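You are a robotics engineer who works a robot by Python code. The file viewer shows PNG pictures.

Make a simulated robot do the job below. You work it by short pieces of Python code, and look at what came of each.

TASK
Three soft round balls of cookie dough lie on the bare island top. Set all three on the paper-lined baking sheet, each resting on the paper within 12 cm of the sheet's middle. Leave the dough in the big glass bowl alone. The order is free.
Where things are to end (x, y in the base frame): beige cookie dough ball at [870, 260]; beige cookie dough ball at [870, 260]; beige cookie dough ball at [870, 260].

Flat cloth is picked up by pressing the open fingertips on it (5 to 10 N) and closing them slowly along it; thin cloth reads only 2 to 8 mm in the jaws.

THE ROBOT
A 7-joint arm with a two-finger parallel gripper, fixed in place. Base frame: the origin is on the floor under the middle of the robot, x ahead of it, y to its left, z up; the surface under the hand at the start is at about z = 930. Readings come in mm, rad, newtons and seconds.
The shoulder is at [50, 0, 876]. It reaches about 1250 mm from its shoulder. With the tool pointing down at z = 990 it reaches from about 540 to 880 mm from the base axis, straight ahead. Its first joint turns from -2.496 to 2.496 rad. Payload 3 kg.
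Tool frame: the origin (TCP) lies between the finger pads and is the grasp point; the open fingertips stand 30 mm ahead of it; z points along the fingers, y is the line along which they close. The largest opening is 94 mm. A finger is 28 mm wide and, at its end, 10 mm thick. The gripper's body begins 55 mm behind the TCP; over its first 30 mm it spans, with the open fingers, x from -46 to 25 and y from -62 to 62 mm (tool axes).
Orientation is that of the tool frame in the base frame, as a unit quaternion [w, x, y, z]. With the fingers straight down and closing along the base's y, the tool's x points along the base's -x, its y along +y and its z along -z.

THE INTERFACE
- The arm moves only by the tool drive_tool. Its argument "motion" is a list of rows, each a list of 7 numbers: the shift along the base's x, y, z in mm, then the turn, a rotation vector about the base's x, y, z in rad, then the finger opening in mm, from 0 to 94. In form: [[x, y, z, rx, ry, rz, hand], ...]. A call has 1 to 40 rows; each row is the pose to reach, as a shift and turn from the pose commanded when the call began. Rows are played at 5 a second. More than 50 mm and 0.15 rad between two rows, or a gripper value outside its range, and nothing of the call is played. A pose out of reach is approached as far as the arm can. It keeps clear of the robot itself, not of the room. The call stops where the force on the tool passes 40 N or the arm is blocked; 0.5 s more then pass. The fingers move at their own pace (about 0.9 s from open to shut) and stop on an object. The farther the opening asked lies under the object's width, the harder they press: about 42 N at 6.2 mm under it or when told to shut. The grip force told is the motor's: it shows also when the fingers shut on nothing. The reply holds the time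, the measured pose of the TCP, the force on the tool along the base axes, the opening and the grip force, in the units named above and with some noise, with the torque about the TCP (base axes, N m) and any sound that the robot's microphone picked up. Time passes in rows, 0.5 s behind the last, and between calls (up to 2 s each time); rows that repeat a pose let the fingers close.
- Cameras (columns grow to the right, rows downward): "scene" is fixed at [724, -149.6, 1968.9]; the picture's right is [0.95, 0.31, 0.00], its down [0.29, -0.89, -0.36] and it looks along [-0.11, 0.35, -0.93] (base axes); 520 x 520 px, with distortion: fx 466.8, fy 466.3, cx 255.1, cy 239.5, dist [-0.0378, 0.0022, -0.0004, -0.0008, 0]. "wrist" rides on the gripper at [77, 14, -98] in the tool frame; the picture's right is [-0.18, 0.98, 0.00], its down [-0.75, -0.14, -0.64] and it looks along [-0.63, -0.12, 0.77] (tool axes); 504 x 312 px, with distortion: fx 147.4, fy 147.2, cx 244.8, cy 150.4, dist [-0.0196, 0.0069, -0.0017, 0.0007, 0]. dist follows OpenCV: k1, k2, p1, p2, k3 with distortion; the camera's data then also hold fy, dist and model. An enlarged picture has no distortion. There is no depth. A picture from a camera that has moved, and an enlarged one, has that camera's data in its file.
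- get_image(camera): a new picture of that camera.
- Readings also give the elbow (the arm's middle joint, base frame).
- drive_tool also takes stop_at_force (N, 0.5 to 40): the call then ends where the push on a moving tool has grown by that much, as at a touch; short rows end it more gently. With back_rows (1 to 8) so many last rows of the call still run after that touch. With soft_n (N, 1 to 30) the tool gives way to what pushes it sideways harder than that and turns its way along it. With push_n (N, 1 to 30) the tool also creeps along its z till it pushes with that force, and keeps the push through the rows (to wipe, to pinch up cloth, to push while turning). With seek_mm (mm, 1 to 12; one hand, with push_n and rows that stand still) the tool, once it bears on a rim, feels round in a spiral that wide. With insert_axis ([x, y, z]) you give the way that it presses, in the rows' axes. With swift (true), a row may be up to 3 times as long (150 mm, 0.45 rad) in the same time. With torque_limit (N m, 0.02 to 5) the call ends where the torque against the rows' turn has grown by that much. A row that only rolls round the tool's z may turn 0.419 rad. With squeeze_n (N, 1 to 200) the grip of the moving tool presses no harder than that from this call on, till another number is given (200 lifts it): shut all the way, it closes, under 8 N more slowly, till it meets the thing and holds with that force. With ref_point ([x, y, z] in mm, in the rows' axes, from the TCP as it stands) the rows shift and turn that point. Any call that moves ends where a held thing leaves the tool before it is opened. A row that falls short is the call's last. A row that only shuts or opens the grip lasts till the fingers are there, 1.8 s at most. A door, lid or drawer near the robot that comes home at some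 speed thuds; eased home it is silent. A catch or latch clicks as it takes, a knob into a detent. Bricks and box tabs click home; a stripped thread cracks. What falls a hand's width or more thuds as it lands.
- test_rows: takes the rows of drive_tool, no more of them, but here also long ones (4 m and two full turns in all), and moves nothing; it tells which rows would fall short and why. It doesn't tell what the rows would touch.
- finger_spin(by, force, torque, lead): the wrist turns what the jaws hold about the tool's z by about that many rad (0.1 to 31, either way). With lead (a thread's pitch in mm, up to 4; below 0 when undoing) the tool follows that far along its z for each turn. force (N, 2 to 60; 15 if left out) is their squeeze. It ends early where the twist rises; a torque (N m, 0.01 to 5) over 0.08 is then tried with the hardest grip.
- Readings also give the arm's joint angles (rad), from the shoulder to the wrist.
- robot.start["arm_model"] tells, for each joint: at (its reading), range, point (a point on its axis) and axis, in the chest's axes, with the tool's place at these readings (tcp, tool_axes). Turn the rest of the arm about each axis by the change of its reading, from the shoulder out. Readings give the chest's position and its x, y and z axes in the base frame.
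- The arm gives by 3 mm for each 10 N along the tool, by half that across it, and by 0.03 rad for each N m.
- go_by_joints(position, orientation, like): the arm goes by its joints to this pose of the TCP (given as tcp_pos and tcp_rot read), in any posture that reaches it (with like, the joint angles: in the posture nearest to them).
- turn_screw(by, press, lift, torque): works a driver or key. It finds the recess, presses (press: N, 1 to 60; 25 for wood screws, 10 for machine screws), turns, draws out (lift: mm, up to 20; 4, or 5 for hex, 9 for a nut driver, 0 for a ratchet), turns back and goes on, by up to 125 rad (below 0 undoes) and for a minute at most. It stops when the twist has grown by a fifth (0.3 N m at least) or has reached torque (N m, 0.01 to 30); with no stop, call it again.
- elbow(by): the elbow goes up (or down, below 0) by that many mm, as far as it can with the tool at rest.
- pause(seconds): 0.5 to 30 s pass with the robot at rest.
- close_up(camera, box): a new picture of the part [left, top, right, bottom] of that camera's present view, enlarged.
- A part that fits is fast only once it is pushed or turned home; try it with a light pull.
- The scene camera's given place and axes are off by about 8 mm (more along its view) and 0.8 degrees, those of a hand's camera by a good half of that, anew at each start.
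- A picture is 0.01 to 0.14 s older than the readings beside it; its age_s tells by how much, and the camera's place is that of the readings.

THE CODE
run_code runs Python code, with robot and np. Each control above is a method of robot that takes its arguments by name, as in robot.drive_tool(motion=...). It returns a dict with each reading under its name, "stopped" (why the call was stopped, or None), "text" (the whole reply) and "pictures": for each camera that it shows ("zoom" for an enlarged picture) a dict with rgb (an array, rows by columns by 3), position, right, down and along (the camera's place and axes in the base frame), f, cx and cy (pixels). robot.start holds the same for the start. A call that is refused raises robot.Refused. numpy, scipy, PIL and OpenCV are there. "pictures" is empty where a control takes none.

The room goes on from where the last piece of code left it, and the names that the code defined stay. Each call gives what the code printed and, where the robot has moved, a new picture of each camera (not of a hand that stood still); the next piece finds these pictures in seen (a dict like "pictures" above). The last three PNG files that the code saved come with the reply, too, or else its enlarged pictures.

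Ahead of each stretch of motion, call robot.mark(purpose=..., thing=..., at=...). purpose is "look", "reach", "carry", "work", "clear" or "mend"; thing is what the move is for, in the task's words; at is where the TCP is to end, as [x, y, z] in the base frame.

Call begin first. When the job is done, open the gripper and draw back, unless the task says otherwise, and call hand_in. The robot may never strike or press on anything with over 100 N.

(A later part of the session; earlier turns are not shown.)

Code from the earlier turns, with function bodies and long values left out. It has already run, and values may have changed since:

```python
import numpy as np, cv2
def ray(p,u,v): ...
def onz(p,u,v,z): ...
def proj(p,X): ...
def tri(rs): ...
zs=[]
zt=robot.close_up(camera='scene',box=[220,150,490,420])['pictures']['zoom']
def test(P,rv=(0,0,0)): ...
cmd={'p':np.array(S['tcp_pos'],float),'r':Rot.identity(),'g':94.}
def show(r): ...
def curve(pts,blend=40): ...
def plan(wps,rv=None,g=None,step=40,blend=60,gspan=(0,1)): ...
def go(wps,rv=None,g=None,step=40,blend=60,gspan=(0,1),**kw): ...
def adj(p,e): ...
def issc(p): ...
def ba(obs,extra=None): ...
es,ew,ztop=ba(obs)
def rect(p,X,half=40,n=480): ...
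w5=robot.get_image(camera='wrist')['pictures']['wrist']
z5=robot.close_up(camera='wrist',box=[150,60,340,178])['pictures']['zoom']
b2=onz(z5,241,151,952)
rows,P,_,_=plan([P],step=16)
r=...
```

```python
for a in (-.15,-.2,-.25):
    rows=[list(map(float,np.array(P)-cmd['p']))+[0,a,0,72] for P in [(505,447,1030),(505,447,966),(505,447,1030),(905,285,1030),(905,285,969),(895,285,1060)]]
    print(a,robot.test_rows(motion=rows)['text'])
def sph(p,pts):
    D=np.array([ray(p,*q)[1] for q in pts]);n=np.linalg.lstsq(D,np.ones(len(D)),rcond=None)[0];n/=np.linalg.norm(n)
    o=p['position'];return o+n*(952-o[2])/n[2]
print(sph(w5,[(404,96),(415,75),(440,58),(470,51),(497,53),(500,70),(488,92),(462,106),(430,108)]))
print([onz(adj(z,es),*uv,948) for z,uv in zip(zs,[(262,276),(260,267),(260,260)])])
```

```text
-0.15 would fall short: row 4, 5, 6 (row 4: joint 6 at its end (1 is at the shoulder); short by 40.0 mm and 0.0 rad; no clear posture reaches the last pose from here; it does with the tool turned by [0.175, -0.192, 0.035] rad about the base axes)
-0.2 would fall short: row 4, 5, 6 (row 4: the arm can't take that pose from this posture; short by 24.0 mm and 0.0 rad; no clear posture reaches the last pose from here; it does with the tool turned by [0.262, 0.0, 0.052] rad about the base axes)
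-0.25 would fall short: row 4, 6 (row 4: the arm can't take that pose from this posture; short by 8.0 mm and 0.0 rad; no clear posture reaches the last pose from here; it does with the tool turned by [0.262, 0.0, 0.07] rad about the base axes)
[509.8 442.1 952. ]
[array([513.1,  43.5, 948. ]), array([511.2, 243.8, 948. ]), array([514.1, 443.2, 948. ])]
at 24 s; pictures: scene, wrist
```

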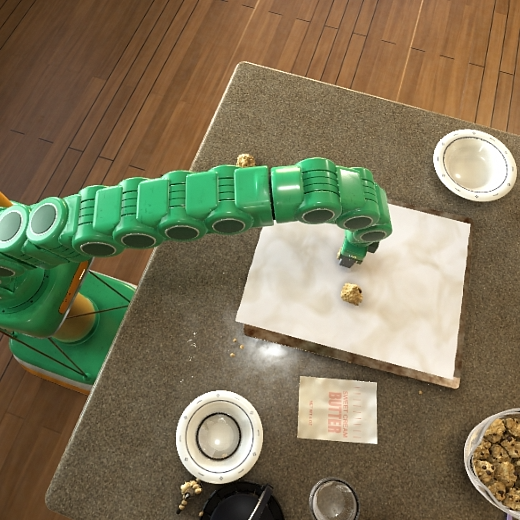

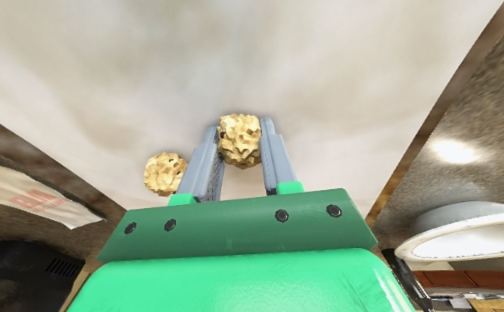

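```python
for a in (-.28,-.3,-.33):
    rows=[list(map(float,np.array(P)-cmd['p']))+[0,a,0,72] for P in [(505,447,1030),(505,447,966),(505,447,1030),(891,283,1030),(891,283,969),(875,283,1040),(740,283,1110)]]
    print(a,robot.test_rows(motion=rows)['text'])
```

```text
-0.28 every row is in reach
-0.3 every row is in reach
-0.33 every row is in reach
at 24 s; pictures: scene, wrist
```

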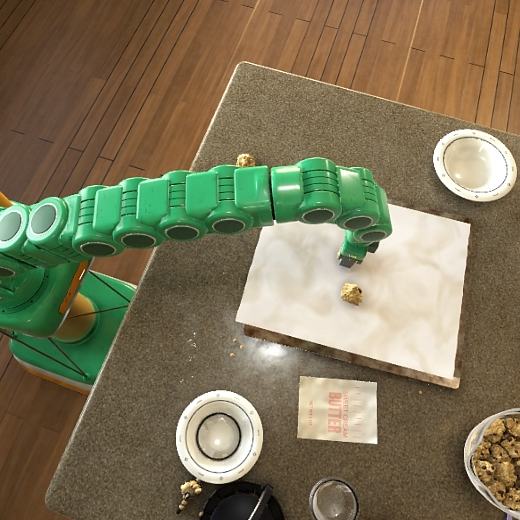

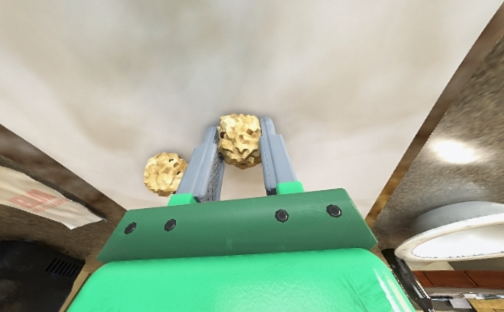

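```python
robot.mark(purpose='clear',thing='second cookie dough ball',at=[818,288,968.5])
r=robot.drive_tool(motion=[[0,0,0,0,0,0,72]]);show(r);cmd['g']=72.
assert r['gripper_width']>62
robot.mark(purpose='reach',thing='third cookie dough ball',at=[505,446,967])
r=go([(818,288,1035),(505,446,1035),(505,446,1007)],rv=(0,-.3,0),step=44,blend=40)
w9=robot.get_image(camera='wrist')['pictures']['wrist']
z9=robot.close_up(camera='wrist',box=[150,50,340,168])['pictures']['zoom']
z10=robot.close_up(camera='scene',box=[300,220,410,330])['pictures']['zoom']
```

```text
{'stopped': None, 't': 24.1, 'tcp_pos': [818.1, 289.8, 967.7], 'tcp_rot': [0.0, 0.0, 1.0, -0.001], 'ft_force': [-0.2, 0.3, -0.2], 'gripper_width': 71.9, 'grip_force': 0.1}
{'stopped': None, 't': 27.2, 'tcp_pos': [504.8, 447.2, 1003.9], 'tcp_rot': [0.15, 0.003, 0.989, 0.001], 'ft_force': [0.1, -0.6, 0.4], 'gripper_width': 71.9, 'grip_force': 0.0}
at 27 s; pictures: scene, wrist, 080_zoom.png, 081_zoom.png
```

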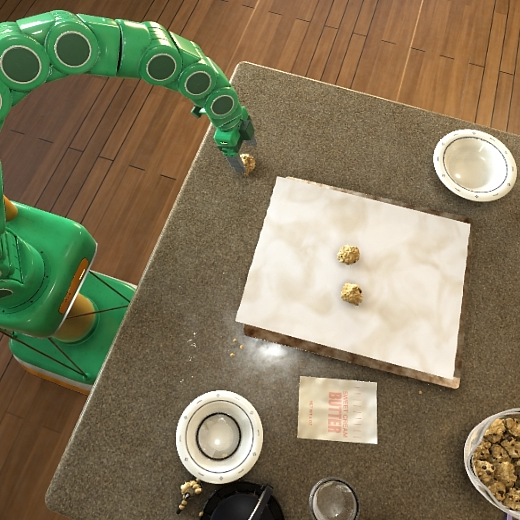

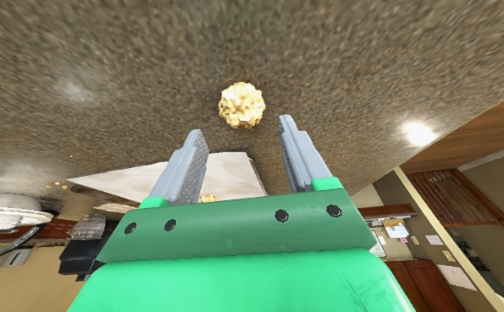

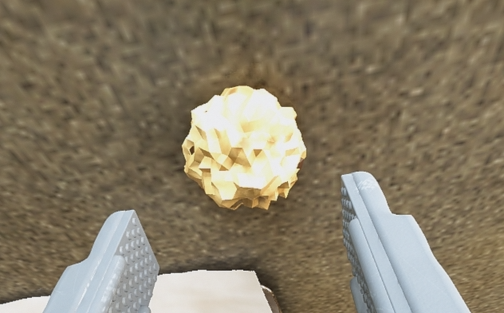

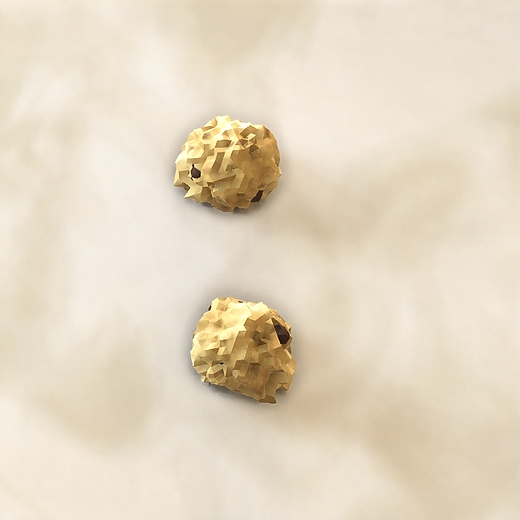

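```python
b3=onz(z9,244,148,952);print(b3)
P=np.array([b3[0]-4.5,b3[1]+2.5,969.]);print(P)
assert np.linalg.norm(P[:2]-[505,446])<8
robot.mark(purpose='reach',thing='third cookie dough ball',at=[float(P[0]),float(P[1]),967])
r=go([P],step=16)
if not r['stopped'] and abs(r['ft_force'][2])<2.5:
    r=robot.drive_tool(motion=[[0,0,0,0,0,0,0]],squeeze_n=2);show(r);cmd.update(g=0.)
zg=r['tcp_pos'][2]
z11=robot.close_up(camera='wrist',box=[150,90,340,208])['pictures']['zoom']
```

```text
[506.7 446.  952. ]
[502.2 448.5 969. ]
{'stopped': None, 't': 28.4, 'tcp_pos': [501.5, 450.0, 968.6], 'tcp_rot': [0.15, 0.002, 0.989, 0.001], 'ft_force': [1.1, -0.1, 0.4], 'gripper_width': 71.9, 'grip_force': 0.0}
{'stopped': None, 't': 30.8, 'tcp_pos': [501.0, 449.9, 968.7], 'tcp_rot': [0.15, 0.002, 0.989, 0.001], 'ft_force': [-0.4, 0.1, -0.1], 'gripper_width': 42.2, 'grip_force': 1.4}
at 31 s; pictures: scene, wrist, 086_zoom.png
```

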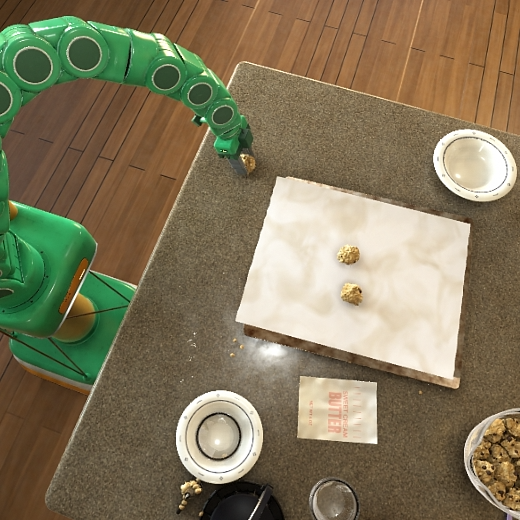

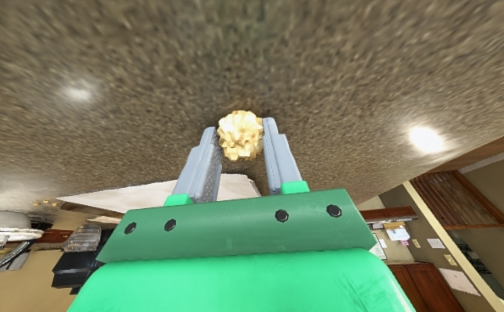

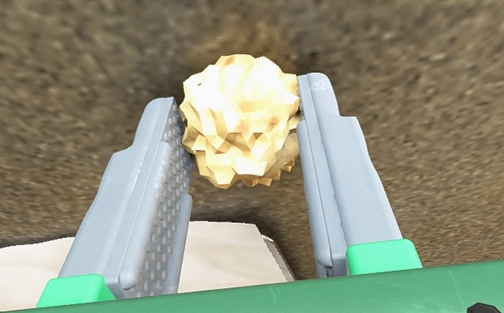

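```python
robot.mark(purpose='carry',thing='third cookie dough ball',at=[893,283,972.5])
r=go([(cmd['p'][0],cmd['p'][1],1035),(891,283,1035),(893,283,982)],step=38,blend=40,squeeze_n=2.3)
if not r['stopped'] and r['gripper_width']>30:
    r=go([(893,283,972.5)],step=5,stop_at_force=3)
z12=robot.close_up(camera='wrist',box=[150,90,340,208])['pictures']['zoom']
```

```text
{'stopped': None, 't': 34.6, 'tcp_pos': [893.7, 281.8, 980.7], 'tcp_rot': [0.15, 0.002, 0.989, 0.001], 'ft_force': [1.1, -0.7, -0.5], 'gripper_width': 38.7, 'grip_force': 1.9}
{'stopped': None, 't': 35.7, 'tcp_pos': [892.9, 282.7, 973.2], 'tcp_rot': [0.15, 0.001, 0.989, 0.001], 'ft_force': [0.0, 0.2, 1.9], 'gripper_width': 38.5, 'grip_force': 2.0}
at 36 s; pictures: scene, wrist, 092_zoom.png
```

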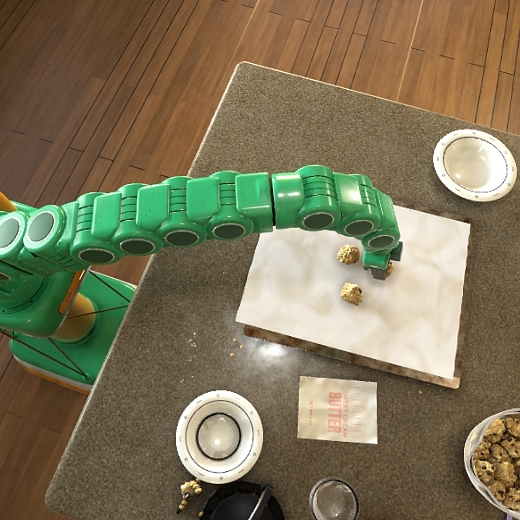

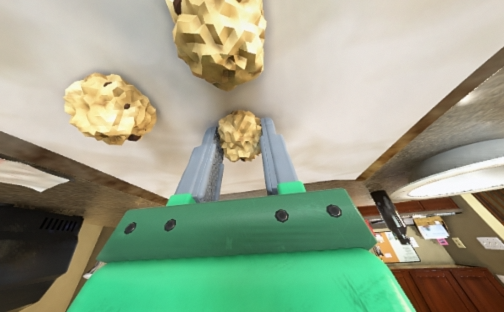

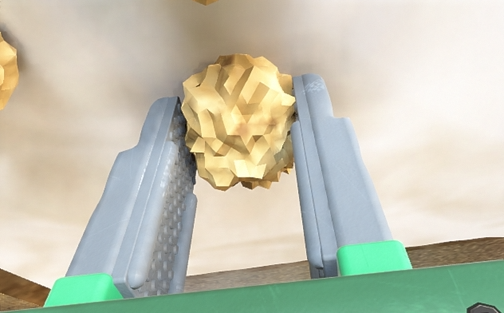

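```python
robot.mark(purpose='clear',thing='third cookie dough ball',at=[730,283,1110])
r=robot.drive_tool(motion=[[0,0,0,0,0,0,72]]);show(r);cmd['g']=72.
assert r['gripper_width']>62
r=go([(877,283,1045),(730,283,1110)],g=94,gspan=(.35,1),step=42,blend=30)
z13=robot.close_up(camera='scene',box=[220,150,490,420])['pictures']['zoom']
z14=robot.close_up(camera='scene',box=[310,220,420,330])['pictures']['zoom']
```

```text
{'stopped': None, 't': 36.4, 'tcp_pos': [892.9, 282.8, 972.9], 'tcp_rot': [0.15, 0.001, 0.989, 0.001], 'ft_force': [-0.2, 0.2, 0.3], 'gripper_width': 71.7, 'grip_force': 0.0}
{'stopped': None, 't': 38.7, 'tcp_pos': [730.1, 282.1, 1110.4], 'tcp_rot': [0.149, -0.002, 0.989, 0.002], 'ft_force': [-0.3, 1.2, 0.6], 'gripper_width': 92.6, 'grip_force': 0.1}
at 39 s; pictures: scene, wrist, 097_zoom.png, 098_zoom.png
```

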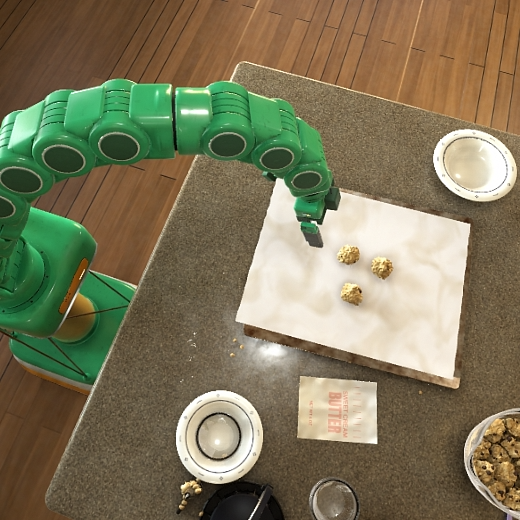

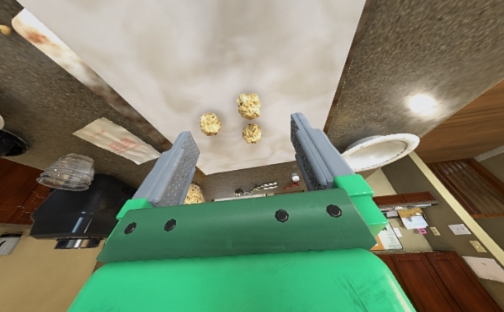

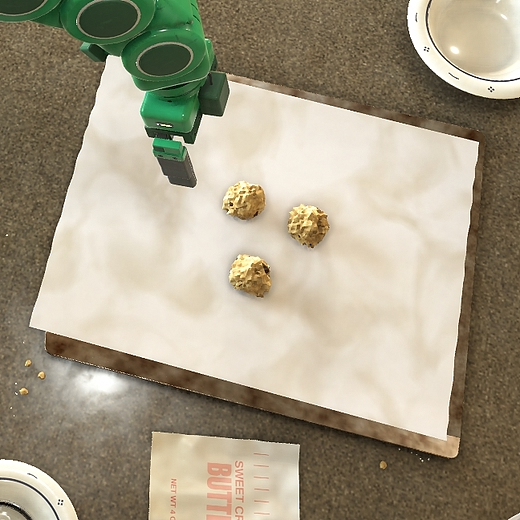

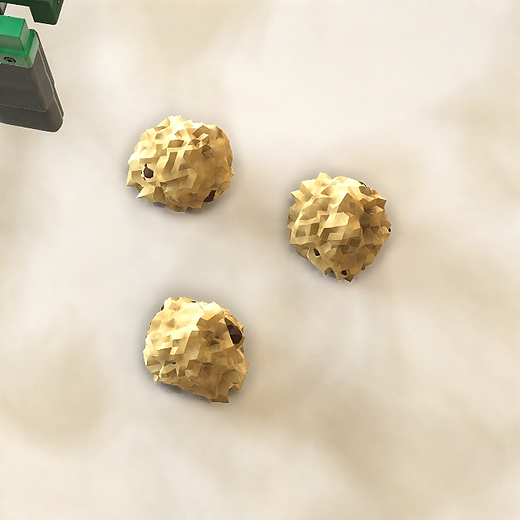

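```python
C=np.mean([onz(adj(zt,es),u,v,938) for u,v in [(126,50),(485,130),(458,460),(43,354)]],axis=0);print('sheet middle',C)
for uv in [(197,350),(181,165),(339,226)]:
    B=onz(adj(z14,es),*uv,952);print(B,round(np.linalg.norm(B[:2]-C[:2])),round(np.linalg.norm(B[:2]-[870,260])))
```

```text
sheet middle [873.4 257.2 938. ]
[853.8 193.6 952. ] 67 68
[823.1 284.1 952. ] 57 53
[905.4 277.7 952. ] 38 40
at 39 s; pictures: none, as the robot has not moved
```

Request:
hand_in()

```text
Handed in.
```

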